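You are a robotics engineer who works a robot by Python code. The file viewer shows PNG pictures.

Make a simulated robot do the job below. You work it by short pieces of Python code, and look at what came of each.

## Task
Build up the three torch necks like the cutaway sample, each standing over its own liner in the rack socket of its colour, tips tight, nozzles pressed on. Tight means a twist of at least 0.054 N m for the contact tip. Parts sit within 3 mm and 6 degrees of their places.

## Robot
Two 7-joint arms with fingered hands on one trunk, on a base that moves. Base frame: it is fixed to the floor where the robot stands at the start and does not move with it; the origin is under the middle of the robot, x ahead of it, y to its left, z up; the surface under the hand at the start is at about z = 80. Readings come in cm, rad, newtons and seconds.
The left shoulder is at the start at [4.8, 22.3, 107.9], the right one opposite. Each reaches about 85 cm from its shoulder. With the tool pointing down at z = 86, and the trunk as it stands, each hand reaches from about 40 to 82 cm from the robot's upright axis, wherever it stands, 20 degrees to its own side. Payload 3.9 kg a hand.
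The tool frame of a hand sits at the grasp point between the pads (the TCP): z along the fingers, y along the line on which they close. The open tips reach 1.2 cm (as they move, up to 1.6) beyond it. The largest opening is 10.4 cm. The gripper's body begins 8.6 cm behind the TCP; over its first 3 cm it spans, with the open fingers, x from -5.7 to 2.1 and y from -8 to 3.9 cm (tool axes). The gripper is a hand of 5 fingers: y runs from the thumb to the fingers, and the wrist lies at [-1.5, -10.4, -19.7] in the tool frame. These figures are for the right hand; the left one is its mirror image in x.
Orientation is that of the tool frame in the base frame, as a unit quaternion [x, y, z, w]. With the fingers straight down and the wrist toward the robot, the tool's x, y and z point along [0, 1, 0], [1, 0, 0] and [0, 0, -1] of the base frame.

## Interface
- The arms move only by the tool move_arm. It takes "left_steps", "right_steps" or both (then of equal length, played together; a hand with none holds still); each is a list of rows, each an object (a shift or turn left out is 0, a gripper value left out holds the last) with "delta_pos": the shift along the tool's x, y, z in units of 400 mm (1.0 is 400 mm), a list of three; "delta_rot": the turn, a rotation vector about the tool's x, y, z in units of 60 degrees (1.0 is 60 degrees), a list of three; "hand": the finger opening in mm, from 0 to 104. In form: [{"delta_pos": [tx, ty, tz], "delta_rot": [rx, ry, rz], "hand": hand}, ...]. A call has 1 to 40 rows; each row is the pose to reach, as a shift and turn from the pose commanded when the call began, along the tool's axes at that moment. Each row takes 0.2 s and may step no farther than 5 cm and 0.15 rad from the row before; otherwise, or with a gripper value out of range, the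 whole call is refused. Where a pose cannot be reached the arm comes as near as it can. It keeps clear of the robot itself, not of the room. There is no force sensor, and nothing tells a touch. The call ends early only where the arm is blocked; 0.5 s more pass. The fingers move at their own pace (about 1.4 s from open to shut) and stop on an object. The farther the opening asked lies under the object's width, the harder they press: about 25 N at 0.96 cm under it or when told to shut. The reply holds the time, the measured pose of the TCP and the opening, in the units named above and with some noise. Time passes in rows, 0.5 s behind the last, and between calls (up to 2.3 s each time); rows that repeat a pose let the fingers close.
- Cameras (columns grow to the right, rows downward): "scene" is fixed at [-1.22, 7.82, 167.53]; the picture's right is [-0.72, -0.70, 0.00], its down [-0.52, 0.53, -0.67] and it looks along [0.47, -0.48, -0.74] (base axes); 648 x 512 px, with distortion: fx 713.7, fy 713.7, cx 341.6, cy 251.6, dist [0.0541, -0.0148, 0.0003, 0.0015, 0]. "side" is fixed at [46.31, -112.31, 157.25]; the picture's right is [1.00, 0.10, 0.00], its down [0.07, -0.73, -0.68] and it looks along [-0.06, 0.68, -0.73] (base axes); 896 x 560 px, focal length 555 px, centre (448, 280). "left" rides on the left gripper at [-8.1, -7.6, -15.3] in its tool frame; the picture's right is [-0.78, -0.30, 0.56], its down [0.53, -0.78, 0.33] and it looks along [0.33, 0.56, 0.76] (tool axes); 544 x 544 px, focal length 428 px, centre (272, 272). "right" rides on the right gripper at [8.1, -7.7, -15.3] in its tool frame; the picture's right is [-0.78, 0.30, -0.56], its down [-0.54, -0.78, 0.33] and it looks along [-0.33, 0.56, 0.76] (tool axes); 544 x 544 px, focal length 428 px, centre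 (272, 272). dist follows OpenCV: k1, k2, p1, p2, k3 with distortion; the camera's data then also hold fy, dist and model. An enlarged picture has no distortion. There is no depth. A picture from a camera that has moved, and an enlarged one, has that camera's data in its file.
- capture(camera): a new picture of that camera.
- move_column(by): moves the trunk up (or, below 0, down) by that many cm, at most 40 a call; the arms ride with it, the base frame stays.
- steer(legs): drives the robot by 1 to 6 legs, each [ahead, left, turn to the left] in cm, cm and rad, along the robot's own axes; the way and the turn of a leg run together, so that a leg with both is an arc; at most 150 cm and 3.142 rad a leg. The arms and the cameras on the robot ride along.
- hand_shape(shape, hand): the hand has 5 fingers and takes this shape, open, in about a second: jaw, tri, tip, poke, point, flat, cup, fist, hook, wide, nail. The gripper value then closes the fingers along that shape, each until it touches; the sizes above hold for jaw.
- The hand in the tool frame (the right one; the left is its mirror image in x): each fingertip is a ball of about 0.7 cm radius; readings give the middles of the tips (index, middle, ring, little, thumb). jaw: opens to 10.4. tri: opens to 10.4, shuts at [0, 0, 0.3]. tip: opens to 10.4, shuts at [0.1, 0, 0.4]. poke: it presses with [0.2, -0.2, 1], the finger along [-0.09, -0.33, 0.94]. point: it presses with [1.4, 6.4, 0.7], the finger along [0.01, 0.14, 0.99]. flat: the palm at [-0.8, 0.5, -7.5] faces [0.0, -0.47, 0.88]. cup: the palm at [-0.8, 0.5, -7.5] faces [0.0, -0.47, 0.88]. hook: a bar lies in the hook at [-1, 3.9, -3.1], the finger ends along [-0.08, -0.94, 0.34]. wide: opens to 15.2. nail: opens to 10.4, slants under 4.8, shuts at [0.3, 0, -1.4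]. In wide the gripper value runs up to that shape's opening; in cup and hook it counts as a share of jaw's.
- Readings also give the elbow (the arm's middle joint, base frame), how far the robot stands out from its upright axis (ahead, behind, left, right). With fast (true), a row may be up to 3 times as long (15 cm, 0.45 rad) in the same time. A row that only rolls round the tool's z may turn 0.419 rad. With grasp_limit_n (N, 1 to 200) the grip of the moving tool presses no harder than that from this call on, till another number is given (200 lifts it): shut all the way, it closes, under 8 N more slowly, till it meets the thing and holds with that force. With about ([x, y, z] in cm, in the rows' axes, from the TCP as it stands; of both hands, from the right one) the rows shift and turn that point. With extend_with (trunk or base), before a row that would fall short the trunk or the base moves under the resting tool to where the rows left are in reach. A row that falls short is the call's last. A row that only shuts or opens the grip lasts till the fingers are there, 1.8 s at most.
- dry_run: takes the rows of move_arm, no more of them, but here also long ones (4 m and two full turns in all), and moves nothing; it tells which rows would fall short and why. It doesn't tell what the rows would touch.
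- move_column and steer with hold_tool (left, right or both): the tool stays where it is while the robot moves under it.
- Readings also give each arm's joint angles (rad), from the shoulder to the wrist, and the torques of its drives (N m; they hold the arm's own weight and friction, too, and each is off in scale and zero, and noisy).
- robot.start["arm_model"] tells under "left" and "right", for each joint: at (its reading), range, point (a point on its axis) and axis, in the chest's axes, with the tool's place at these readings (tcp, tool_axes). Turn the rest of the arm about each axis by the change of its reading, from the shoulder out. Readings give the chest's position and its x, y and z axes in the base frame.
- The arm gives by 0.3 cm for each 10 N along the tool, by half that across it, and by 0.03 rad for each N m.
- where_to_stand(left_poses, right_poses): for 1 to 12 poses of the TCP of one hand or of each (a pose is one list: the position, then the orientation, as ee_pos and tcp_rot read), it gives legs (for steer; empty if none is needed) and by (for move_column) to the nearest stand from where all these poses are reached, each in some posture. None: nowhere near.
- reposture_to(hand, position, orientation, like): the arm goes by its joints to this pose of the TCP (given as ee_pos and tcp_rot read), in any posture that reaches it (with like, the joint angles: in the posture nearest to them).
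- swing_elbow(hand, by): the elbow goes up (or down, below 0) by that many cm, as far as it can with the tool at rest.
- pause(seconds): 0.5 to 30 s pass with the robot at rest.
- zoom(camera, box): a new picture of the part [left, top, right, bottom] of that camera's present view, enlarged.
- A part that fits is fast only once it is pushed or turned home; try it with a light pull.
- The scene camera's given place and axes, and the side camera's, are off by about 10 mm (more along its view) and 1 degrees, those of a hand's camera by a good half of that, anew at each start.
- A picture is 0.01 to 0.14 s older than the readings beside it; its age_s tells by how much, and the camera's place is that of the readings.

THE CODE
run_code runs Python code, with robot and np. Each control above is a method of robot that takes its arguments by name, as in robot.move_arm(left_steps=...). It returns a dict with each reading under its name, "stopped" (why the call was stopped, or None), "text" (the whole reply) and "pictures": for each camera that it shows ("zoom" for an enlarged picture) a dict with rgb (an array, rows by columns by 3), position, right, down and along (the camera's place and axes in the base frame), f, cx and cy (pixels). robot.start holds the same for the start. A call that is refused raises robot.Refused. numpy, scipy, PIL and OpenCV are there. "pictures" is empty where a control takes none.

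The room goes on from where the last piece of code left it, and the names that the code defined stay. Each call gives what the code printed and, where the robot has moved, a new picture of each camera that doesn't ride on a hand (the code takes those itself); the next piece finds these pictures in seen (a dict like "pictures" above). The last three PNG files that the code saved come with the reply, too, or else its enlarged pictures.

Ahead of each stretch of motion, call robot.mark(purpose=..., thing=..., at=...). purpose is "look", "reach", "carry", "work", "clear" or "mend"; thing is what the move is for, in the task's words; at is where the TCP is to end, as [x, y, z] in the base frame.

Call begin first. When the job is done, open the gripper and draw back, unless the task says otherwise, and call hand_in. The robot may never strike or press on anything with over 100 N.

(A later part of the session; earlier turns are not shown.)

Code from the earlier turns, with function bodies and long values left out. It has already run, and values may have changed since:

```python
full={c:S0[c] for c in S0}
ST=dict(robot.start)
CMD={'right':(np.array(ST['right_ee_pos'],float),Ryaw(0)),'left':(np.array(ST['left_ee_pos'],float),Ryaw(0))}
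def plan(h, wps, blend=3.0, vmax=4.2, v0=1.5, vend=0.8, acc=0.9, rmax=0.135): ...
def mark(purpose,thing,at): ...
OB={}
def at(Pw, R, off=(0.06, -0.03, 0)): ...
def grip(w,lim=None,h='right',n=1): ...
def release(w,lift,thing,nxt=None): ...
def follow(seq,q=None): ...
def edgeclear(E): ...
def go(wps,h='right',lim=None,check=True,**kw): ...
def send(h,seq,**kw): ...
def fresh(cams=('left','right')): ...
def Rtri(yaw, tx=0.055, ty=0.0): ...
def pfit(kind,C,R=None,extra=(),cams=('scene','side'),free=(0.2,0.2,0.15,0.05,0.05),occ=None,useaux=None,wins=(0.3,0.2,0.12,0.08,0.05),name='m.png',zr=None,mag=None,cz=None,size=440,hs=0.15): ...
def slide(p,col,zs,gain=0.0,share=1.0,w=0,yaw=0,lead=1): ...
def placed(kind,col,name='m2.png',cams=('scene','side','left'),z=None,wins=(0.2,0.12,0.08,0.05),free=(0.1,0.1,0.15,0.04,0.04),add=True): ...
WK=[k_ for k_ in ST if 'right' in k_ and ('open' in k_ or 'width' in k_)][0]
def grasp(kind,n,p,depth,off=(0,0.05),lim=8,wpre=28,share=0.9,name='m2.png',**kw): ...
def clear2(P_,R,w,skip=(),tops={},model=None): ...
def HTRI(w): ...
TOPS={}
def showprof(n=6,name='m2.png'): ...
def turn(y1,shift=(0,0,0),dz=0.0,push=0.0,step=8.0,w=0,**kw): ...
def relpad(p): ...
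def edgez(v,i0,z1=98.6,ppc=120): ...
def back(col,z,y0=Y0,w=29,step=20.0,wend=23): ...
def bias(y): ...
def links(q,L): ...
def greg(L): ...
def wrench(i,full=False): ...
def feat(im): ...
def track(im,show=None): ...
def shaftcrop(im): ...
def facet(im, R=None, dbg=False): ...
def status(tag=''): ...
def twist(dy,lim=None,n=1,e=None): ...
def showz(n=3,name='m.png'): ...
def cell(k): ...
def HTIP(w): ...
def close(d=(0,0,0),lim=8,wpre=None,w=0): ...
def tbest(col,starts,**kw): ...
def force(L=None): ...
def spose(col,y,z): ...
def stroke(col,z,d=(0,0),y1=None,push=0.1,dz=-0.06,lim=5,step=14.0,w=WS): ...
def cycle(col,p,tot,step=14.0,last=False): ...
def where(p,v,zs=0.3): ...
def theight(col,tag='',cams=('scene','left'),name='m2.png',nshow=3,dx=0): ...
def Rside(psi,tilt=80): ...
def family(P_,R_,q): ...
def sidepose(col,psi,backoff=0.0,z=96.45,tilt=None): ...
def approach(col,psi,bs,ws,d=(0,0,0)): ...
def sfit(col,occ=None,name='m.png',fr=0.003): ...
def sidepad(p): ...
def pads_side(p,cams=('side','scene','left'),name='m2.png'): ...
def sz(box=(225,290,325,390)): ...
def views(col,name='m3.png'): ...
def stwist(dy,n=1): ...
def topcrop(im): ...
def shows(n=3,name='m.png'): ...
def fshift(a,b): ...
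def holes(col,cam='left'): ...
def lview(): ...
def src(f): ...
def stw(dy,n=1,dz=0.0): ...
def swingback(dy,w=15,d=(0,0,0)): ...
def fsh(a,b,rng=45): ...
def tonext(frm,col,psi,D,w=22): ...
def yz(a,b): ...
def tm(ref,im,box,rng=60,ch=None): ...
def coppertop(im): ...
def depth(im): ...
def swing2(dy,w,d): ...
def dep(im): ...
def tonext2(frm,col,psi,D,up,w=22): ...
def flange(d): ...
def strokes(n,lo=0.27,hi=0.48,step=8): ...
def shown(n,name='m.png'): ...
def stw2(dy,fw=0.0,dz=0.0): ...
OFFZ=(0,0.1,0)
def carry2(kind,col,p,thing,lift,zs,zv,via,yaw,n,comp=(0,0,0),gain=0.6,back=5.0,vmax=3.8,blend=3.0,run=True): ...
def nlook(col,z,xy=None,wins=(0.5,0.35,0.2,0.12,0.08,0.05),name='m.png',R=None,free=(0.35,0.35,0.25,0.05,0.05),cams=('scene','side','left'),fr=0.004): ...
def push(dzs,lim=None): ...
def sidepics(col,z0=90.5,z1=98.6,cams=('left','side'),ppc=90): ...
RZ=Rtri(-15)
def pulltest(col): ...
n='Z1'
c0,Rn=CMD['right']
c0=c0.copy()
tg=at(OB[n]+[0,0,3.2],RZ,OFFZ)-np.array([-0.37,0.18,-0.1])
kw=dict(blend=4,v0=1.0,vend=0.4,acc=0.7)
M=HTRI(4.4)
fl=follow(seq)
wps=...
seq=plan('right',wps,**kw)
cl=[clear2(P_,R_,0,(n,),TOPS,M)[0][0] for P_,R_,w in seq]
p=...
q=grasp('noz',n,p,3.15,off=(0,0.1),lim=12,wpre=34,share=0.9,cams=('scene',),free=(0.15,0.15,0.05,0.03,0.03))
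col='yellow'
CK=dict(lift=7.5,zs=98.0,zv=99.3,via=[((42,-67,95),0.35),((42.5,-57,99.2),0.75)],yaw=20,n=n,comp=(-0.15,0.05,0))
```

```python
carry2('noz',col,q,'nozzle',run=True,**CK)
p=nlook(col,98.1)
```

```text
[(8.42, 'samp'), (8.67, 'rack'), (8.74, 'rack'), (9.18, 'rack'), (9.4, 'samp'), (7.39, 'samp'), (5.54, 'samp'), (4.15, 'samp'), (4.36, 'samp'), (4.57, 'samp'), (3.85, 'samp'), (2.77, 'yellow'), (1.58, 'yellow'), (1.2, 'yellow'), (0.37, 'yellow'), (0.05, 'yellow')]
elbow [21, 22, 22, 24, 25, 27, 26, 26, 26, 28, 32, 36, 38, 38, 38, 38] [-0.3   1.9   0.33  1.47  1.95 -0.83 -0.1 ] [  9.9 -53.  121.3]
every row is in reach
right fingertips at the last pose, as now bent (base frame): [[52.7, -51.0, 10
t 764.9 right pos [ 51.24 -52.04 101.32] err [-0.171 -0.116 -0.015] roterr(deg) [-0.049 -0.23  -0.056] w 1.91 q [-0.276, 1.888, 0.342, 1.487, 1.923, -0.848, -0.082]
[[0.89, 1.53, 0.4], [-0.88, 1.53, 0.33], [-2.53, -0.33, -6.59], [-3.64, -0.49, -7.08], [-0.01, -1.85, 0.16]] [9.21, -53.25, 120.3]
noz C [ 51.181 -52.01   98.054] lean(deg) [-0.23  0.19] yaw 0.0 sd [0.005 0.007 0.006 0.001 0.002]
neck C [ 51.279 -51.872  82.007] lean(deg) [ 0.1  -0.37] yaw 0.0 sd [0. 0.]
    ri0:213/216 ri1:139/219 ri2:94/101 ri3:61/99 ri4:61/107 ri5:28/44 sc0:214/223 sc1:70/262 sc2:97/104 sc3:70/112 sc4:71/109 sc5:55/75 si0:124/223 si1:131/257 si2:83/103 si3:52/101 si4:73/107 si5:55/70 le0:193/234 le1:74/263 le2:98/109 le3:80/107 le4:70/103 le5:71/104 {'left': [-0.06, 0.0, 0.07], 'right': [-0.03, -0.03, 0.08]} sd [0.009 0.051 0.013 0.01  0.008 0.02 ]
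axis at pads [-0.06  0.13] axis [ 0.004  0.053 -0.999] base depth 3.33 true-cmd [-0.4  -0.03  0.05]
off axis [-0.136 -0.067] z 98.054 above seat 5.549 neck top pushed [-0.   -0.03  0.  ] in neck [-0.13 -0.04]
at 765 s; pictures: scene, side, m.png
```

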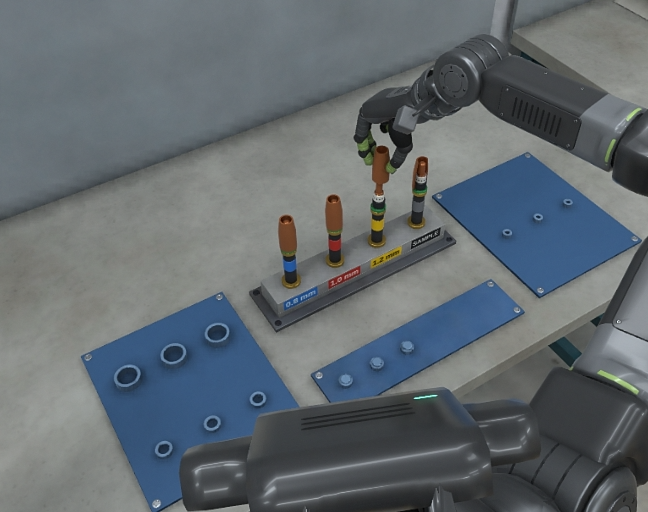

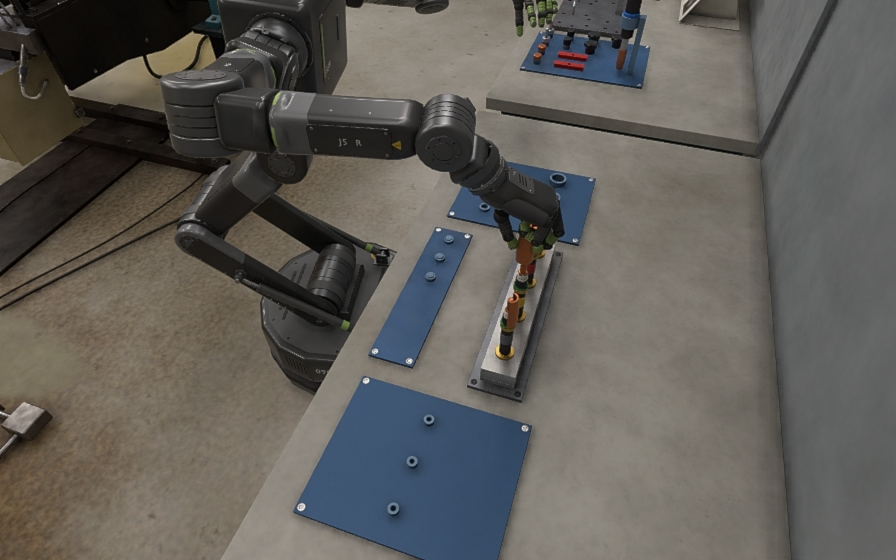

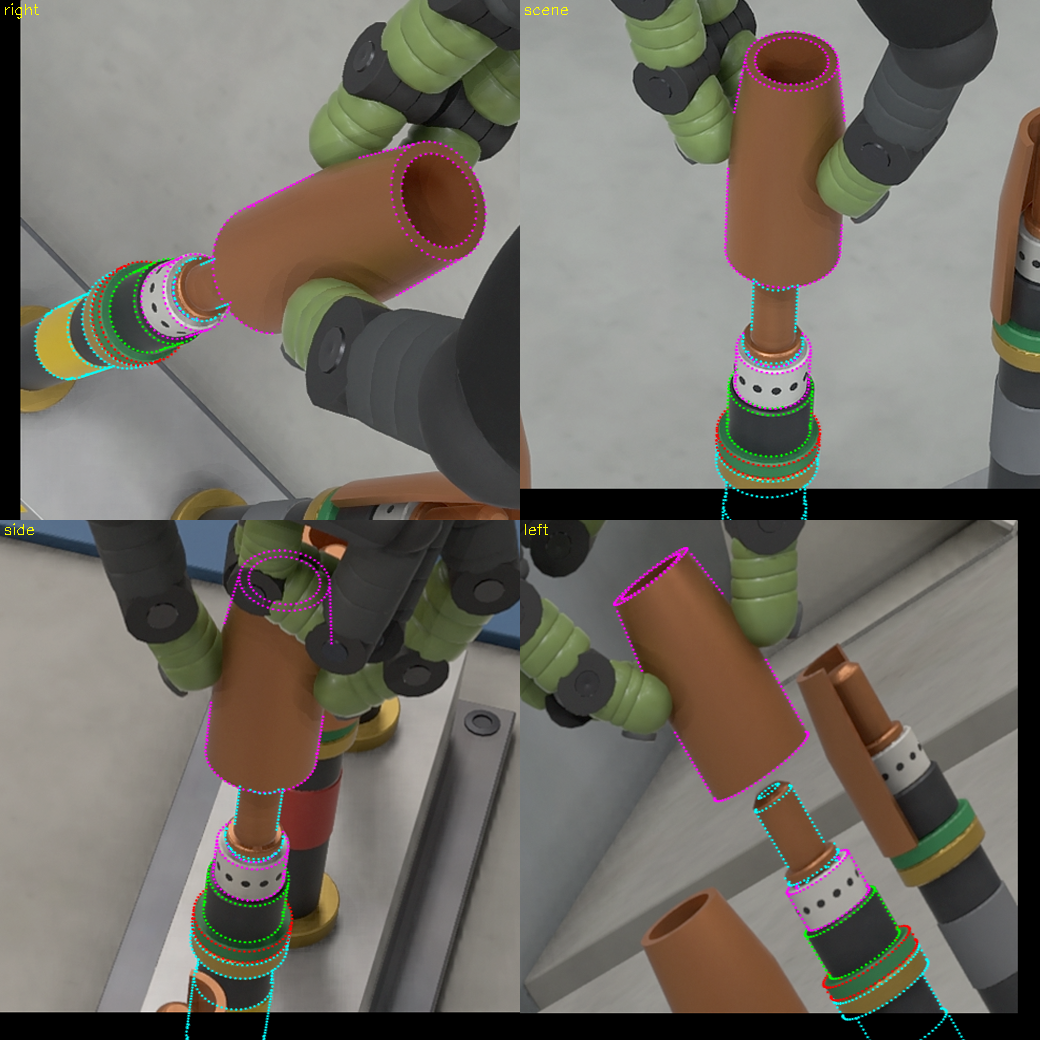

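```python
slide(p,col,[97.6,96.6,95.7,95.1,94.6,94.2],gain=0.5,share=0.85,lead=2)
print(force().round(1))
p=nlook(col,94.2)
```

```text
t 766.4 right pos [ 51.2  -52.    97.35] err [-0.325 -0.145 -0.13 ] roterr(deg) [-0.067 -0.259 -0.053] w 1.91 q [-0.339, 1.862, 0.323, 1.511, 1.894, -0.763, -0.073]
[ 0.5  0.2 -1.9]
noz C [ 51.236 -51.936  94.16 ] lean(deg) [0.01 0.09] yaw -0.0 sd [0.005 0.007 0.006 0.001 0.002]
neck C [ 51.279 -51.872  82.007] lean(deg) [ 0.15 -0.47] yaw 0.0 sd [0. 0.]
    ri0:207/212 ri1:145/236 ri2:80/120 sc0:215/222 sc1:221/264 sc2:78/142 si0:124/220 si1:163/260 si2:88/140 le0:201/234 le1:202/275 le2:64/126 {'left': [-0.06, 0.04, 0.06], 'right': [-0.13, 0.18, 0.16]} sd [0.009 0.055 0.016 0.012 0.01  0.023]
axis at pads [-0.11  0.08] axis [ 0.003  0.056 -0.998] base depth 3.35 true-cmd [-0.4   0.03  0.03]
off axis [-0.072 -0.01 ] z 94.16 above seat 1.655 neck top pushed [ 0.01 -0.05  0.  ] in neck [-0.07  0.04]
at 766 s; pictures: scene, side, m.png
```

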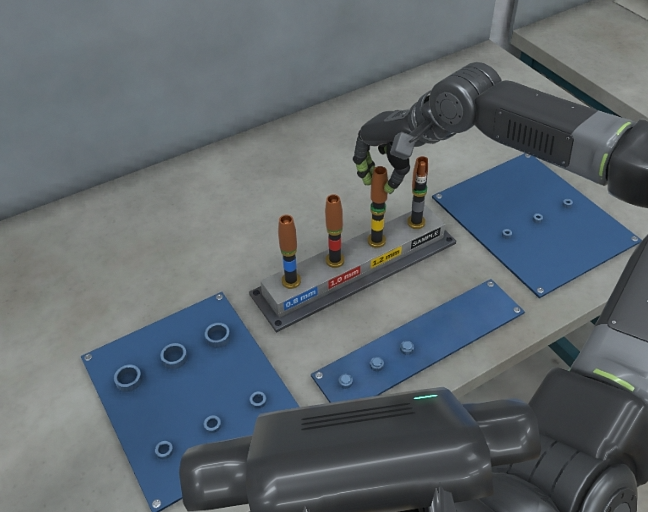

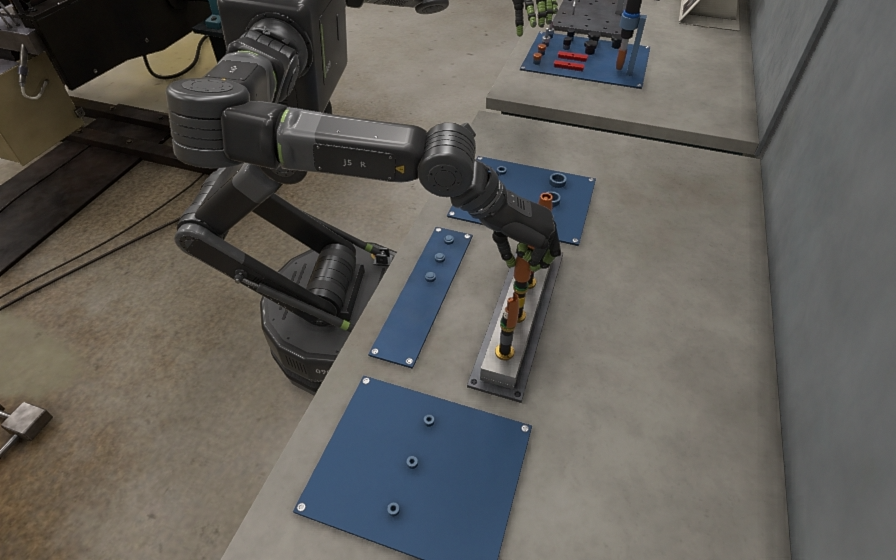

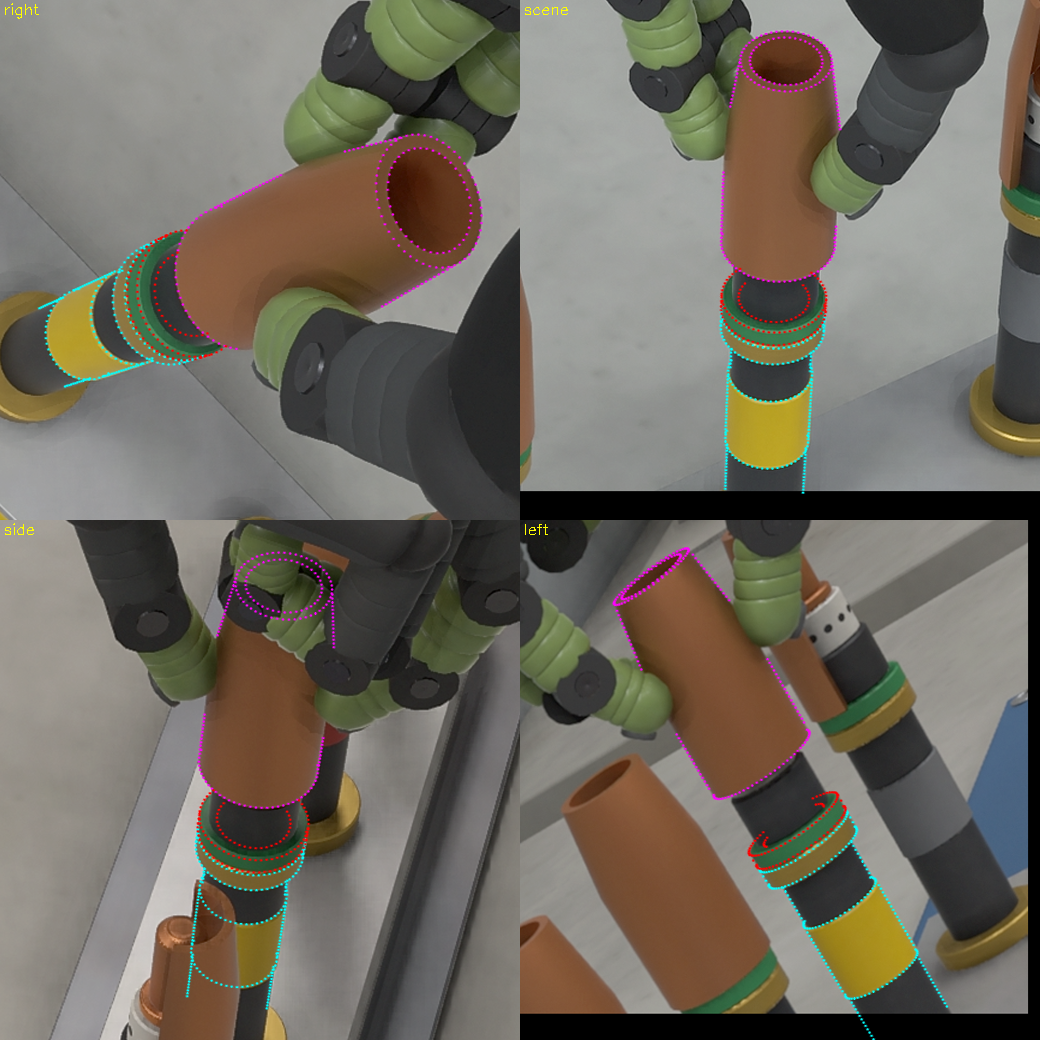

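```python
def push3(ds,lim=None):
    c,R=CMD['right']; send('right',[(c+np.array(d),R,0) for d in ds],**({'grasp_limit_n':lim} if lim else {})); fresh(); print('F',force().round(1),ST['right_fingertips'][0],ST['right_fingertips'][1],ST['right_fingertips'][4])
mark('work','nozzle',CMD['right'][0]-[0,0,3.0])
push3([(0.05,-0.04,-0.25),(0.05,-0.04,-0.55),(0.05,-0.04,-0.85),(0.05,-0.04,-1.12)],25)
F=force()
if abs(F[2])<4 and np.hypot(F[0],F[1])<3:
    push3([(0,-0.04,-0.4),(0,-0.08,-0.8),(0,-0.12,-1.15),(0,-0.15,-1.5),(0,-0.17,-1.87)],25)
    p=nlook(col,92.5)
else:
    p=nlook(col,93.2)
print(CMD['right'][0])
```

```text
t 767.5 right pos [ 51.38 -52.05  96.66] err [-0.195 -0.155  0.3  ] roterr(deg) [-0.067 -0.259 -0.053] w 1.71 q [-0.363, 1.861, 0.323, 1.511, 1.894, -0.738, -0.077]
F [-0.3  0.4  1.7] [0.89, 1.42, 0.34] [-0.98, 1.43, 0.39] [0.02, -1.75, 0.2]
t 768.9 right pos [ 51.43 -52.06  95.49] err [-0.145  0.005  1.   ] roterr(deg) [ 0.037 -0.824  0.031] w 1.72 q [-0.398, 1.859, 0.326, 1.51, 1.894, -0.7, -0.084]
F [-2.3  0.4 12.3] [0.89, 1.42, 0.34] [-0.98, 1.43, 0.39] [0.02, -1.75, 0.2]
noz C [ 51.458 -51.977  92.429] lean(deg) [ 0.54 -0.39] yaw 0.0 sd [0.005 0.007 0.005 0.001 0.002]
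neck C [ 51.279 -51.872  82.007] lean(deg) [ 0.49 -0.52] yaw 0.0 sd [0. 0.]
    ri0:204/207 ri1:167/236 ri2:47/55 sc0:203/217 sc1:233/263 sc2:60/76 si0:111/213 si1:168/257 si2:39/67 le0:193/229 le1:225/274 le2:51/84 {'left': [-0.18, 0.05, 0.15], 'right': [-0.14, 0.02, -0.05]} sd [0.01  0.059 0.017 0.013 0.011 0.023]
axis at pads [-0.16  0.06] axis [-0.005  0.074 -0.997] base depth 3.16 true-cmd [-0.18  0.22  1.1 ]
off axis [ 0.154 -0.058] z 92.429 above seat -0.076 neck top pushed [ 0.08 -0.06  0.  ] in neck [ 0.09 -0.01]
[ 51.575 -52.065  94.49 ]
at 769 s; pictures: scene, side, m.png
```

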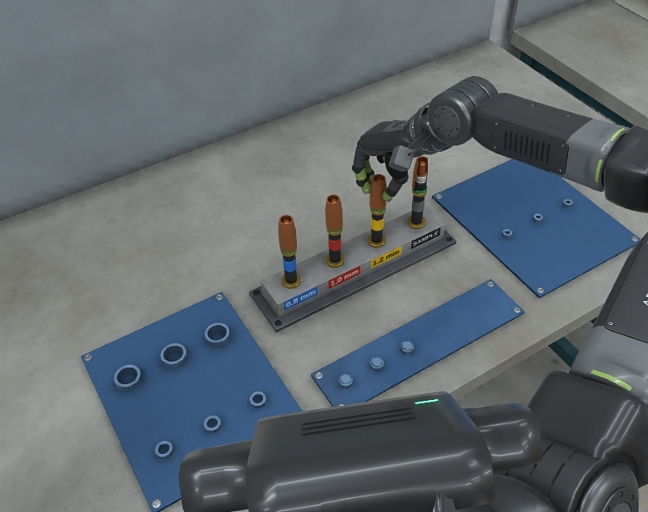

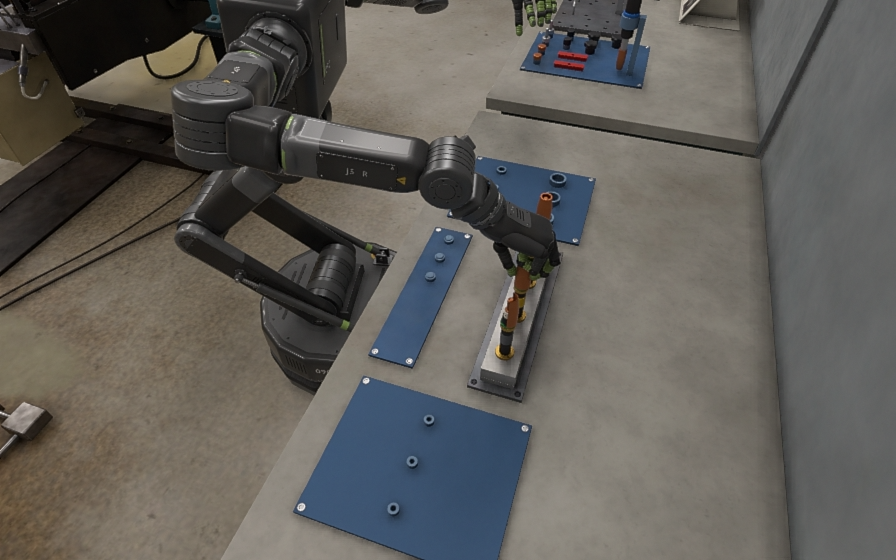

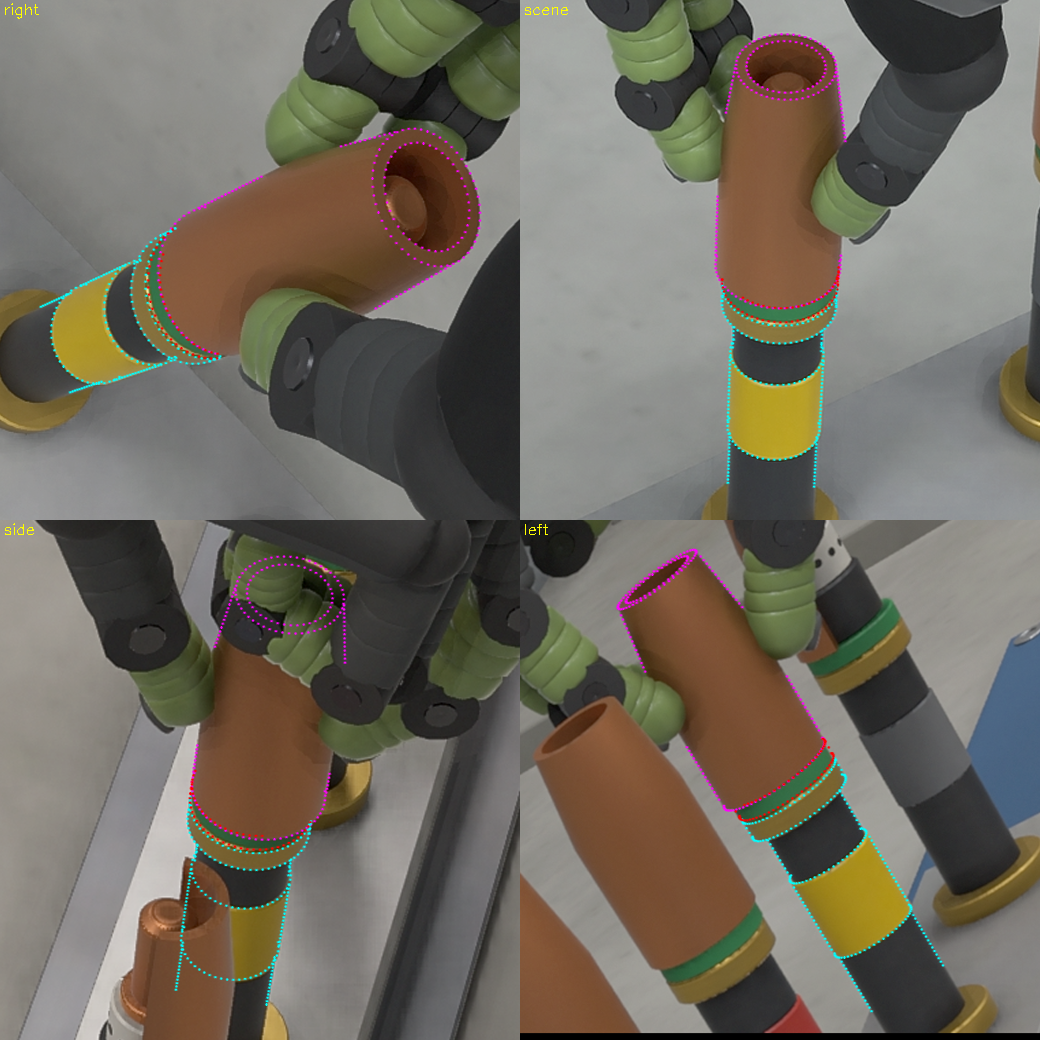

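```python
push3([(0,0.05,0.5),(0,0.1,1.0),(0,0.15,1.48)])
p=nlook(col,92.55); print(CMD['right'][0])
```

```text
t 770.0 right pos [ 51.39 -52.18  95.82] err [-0.185 -0.265 -0.15 ] roterr(deg) [-0.065 -0.261 -0.131] w 1.65 q [-0.379, 1.859, 0.323, 1.511, 1.892, -0.724, -0.079]
F [ 0.3  0.4 -3.7] [0.89, 1.52, 0.4] [-1.07, 1.56, 0.4] [0.02, -1.75, 0.2]
noz C [ 51.428 -52.051  92.496] lean(deg) [ 0.3  -1.04] yaw 0.0 sd [0.005 0.008 0.006 0.001 0.002]
neck C [ 51.279 -51.872  82.007] lean(deg) [ 0.48 -1.11] yaw 0.0 sd [0.    0.001]
    ri0:210/211 ri1:170/235 ri2:46/60 sc0:206/221 sc1:186/264 sc2:52/78 si0:108/214 si1:102/260 si2:25/74 le0:193/231 le1:229/275 le2:67/89 {'left': [-0.04, 0.21, 0.05], 'right': [-0.18, 0.0, -0.01]} sd [0.011 0.064 0.018 0.014 0.012 0.025]
axis at pads [-0.12  0.1 ] axis [-0.017  0.059 -0.998] base depth 3.39 true-cmd [-0.26 -0.08 -0.09]
off axis [ 0.124 -0.133] z 92.496 above seat -0.009 neck top pushed [ 0.08 -0.2  -0.  ] in neck [0.06 0.02]
[ 51.575 -51.915  95.97 ]
at 770 s; pictures: scene, side, m.png
```

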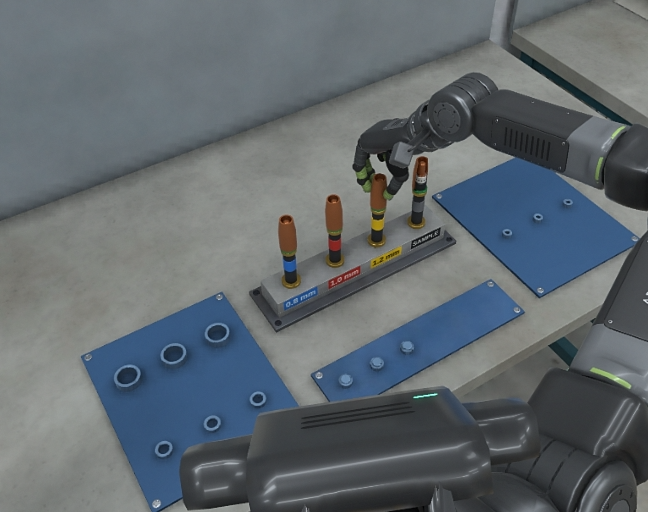

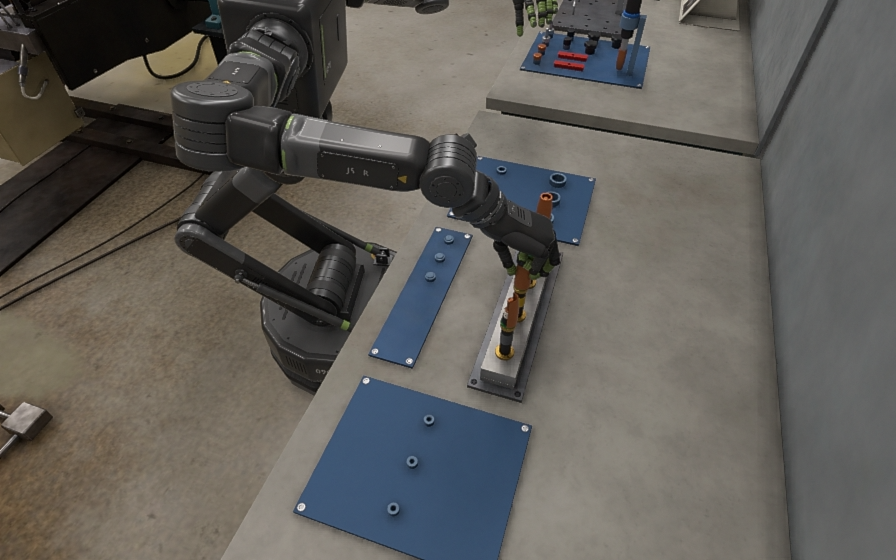

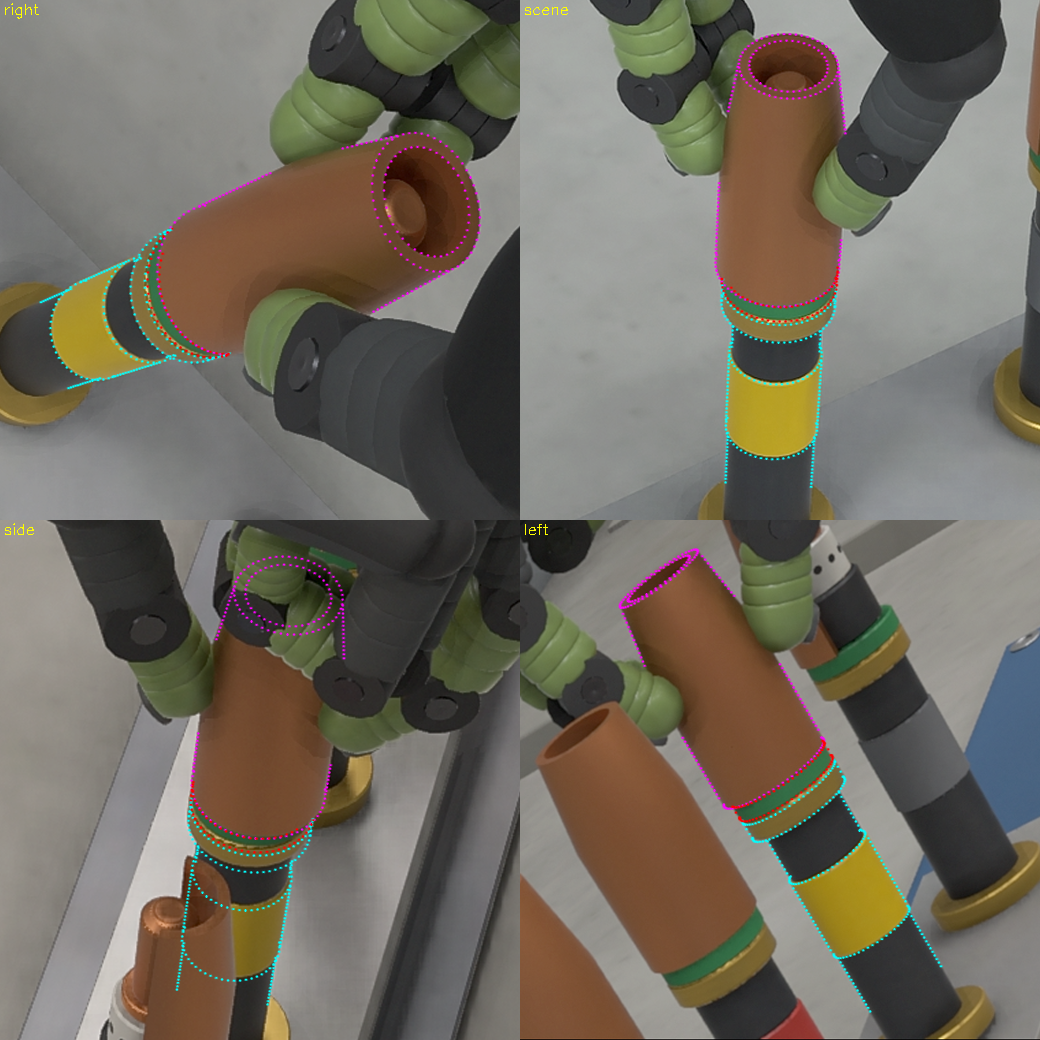

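```python
TOPS['yellow']=(97.9,0)
c0,Rn=CMD['right']; c0=c0.copy()+[-0.05,0.03,-0.35]
home=np.array([41.,-46.,109.])
wps=[(c0+[0,0,6.0],Rn,44),(home,Rn,70)]
mark('clear','nozzle',home)
send('right',[(c0,Rn,0)]); print(force().round(1))
grip(44)
kw=dict(blend=3,v0=1.0,vend=0.8,acc=0.7); seq=plan('right',wps,**kw)
cl=[clear2(P_,R_,0,(),TOPS,HTRI(max(4.4,w/10)))[0][:2] for P_,R_,w in seq]; print(cl,[round(w) for _,_,w in seq])
assert min(c_[0] for c_ in cl)>0.3
go(wps,**kw); fresh()
for c_ in ('blue','red','yellow'): placed('noz',c_,name='f_%s.png'%c_,add=False)
```

```text
t 771.1 right pos [ 51.39 -51.86  95.6 ] err [-0.135  0.025 -0.02 ] roterr(deg) [ 0.02  -0.338 -0.129] w 1.66 q [-0.379, 1.855, 0.319, 1.52, 1.883, -0.716, -0.07]
[ 1.2 -0.8  1.8]
t 773.5 right pos [ 51.27 -52.    95.41] err [-0.255 -0.115 -0.21 ] roterr(deg) [ 0.097 -0.254 -0.127] w 4.48 q [-0.382, 1.857, 0.321, 1.518, 1.885, -0.716, -0.073]
[(0.56, 'yellow'), (0.57, 'yellow'), (2.53, 'yellow'), (4.7, 'yellow'), (6.67, 'yellow'), (8.66, 'yellow'), (10.34, 'yellow'), (11.53, 'red'), (12.12, 'red')] [44, 44, 44, 51, 57, 62, 66, 69, 70]
t 775.6 right pos [ 40.72 -46.06 108.88] err [-0.28 -0.06 -0.12] roterr(deg) [ 0.02  -0.338 -0.129] w 6.71 q [0.429, 1.48, 0.325, 1.881, 1.531, -1.539, 0.216]
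noz C [ 54.748 -36.332  92.448] lean(deg) [0.01 0.05] yaw -0.0 sd [0.005 0.007 0.004 0.001 0.002]
neck C [ 54.717 -36.283  82.006] lean(deg) [ 0.26 -0.27] yaw 0.0 sd [0.    0.001]
    sc0:257/266 sc1:118/145 sc2:31/55 sc5:9/37 si0:249/265 si1:64/150 si2:26/67 si5:7/29 le0:249/265 le1:132/157 le2:56/81 {'left': [-0.11, 0.04, 0.12]} sd [0.015 0.055 0.019]
blue noz off [ 0.003 -0.008] above seat -0.057
noz C [ 53.032 -44.125  92.472] lean(deg) [0.24 1.46] yaw -0.0 sd [0.005 0.007 0.004 0.001 0.002]
neck C [ 53.007 -44.081  82.007] lean(deg) [ 0.06 -0.33] yaw -0.0 sd [0. 0.]
    sc0:258/266 sc1:114/148 sc2:37/65 sc5:9/37 si0:262/265 si1:90/149 si2:50/73 si5:10/23 le0:247/266 le1:140/160 le2:55/83 {'left': [-0.1, 0.01, 0.11]} sd [0.013 0.059 0.018]
red noz off [-0.001  0.003] above seat -0.033
noz C [ 51.401 -51.951  92.435] lean(deg) [-0.03 -0.18] yaw -0.0 sd [0.005 0.008 0.004 0.001 0.002]
neck C [ 51.279 -51.872  82.007] lean(deg) [ 0.17 -0.27] yaw 0.0 sd [0. 0.]
    sc0:258/265 sc1:125/149 sc2:62/76 sc5:5/31 si0:257/265 si1:115/142 si2:38/64 si5:12/38 le0:230/265 le1:125/160 le2:56/84 {'left': [-0.1, 0.04, 0.1]} sd [0.011 0.063 0.018]
yellow noz off [ 0.097 -0.032] above seat -0.07
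at 776 s; pictures: scene, side, f_blue.png, f_red.png, f_yellow.png
```

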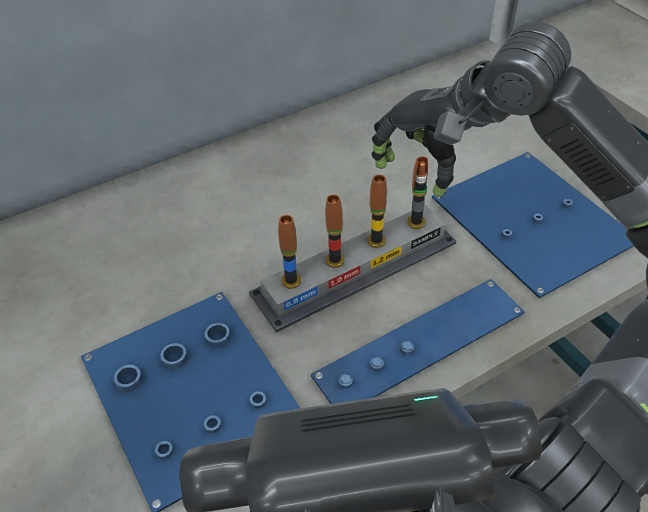

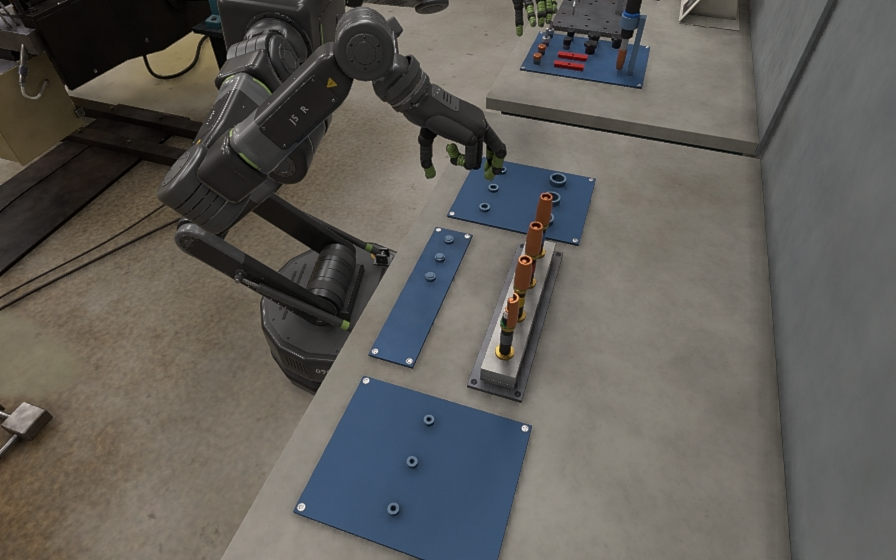

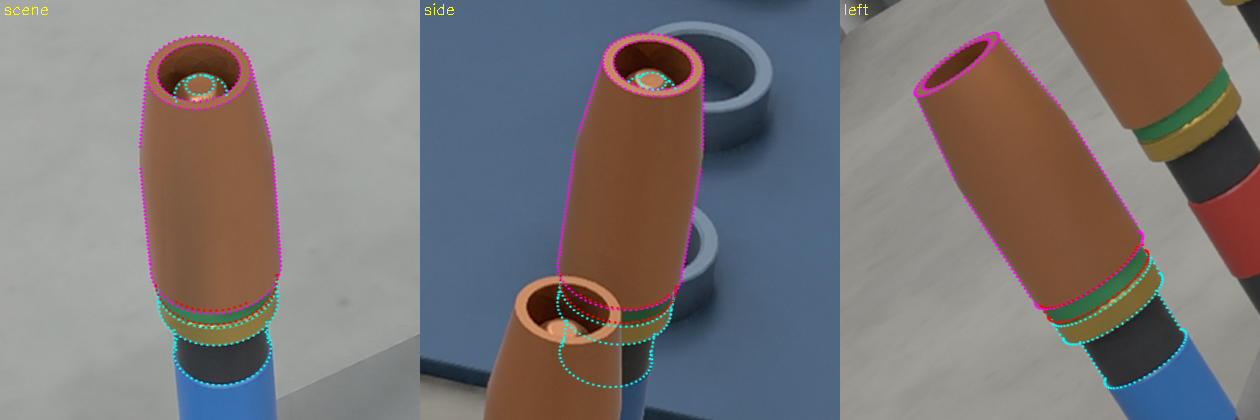

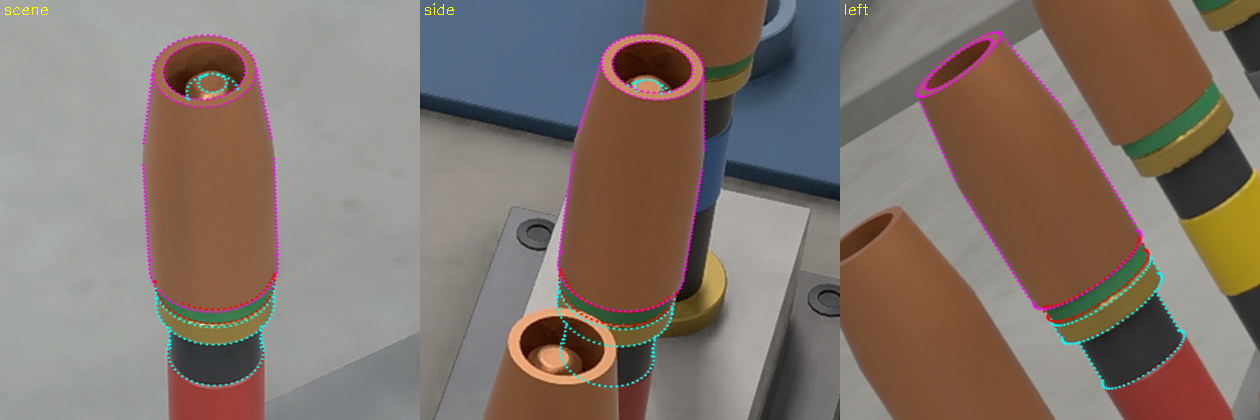

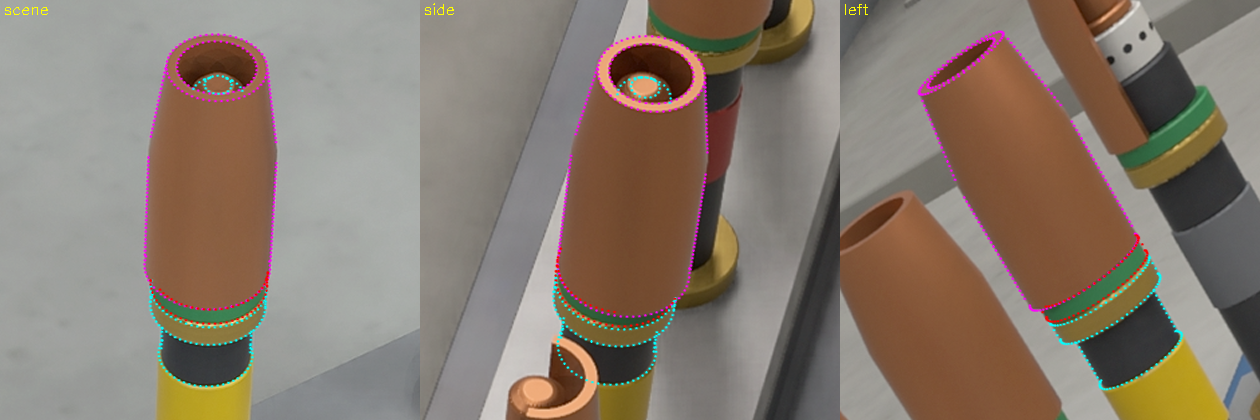

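```python
from PIL import Image
z=robot.zoom(camera='scene',box=[240,135,470,345])['pictures']['zoom']; Image.fromarray(z['rgb']).save('fin1.png')
Image.fromarray(full['left']['rgb']).save('fin2.png'); Image.fromarray(full['right']['rgb']).save('fin3.png')
print(ST[WK], ST.get('left_gripper_width'), [k for k in ST if 'left' in k][:8])
```

```text
6.71 None ['left_ee_pos', 'left_tcp_rot', 'left_width', 'left_shape', 'left_fingertips', 'left_joint angles', 'left_joint torques', 'left_elbow']
at 776 s; pictures: fin1.png, fin2.png, fin3.png
```

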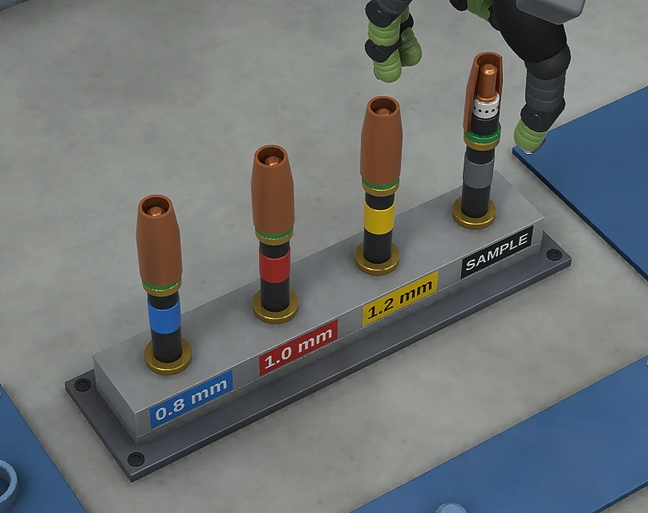

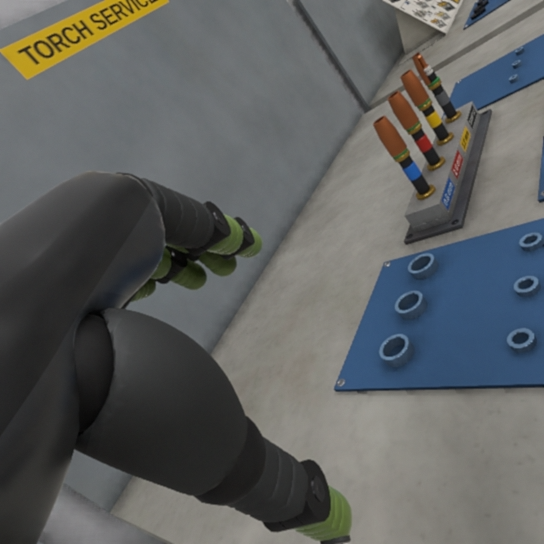

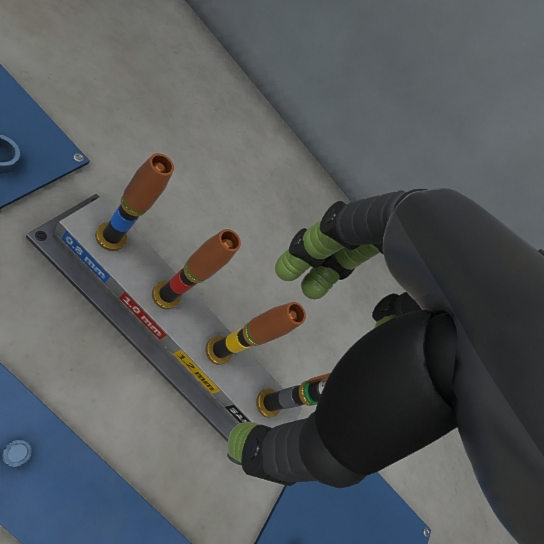

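Request:
hand_in()

```text
Handed in.
```

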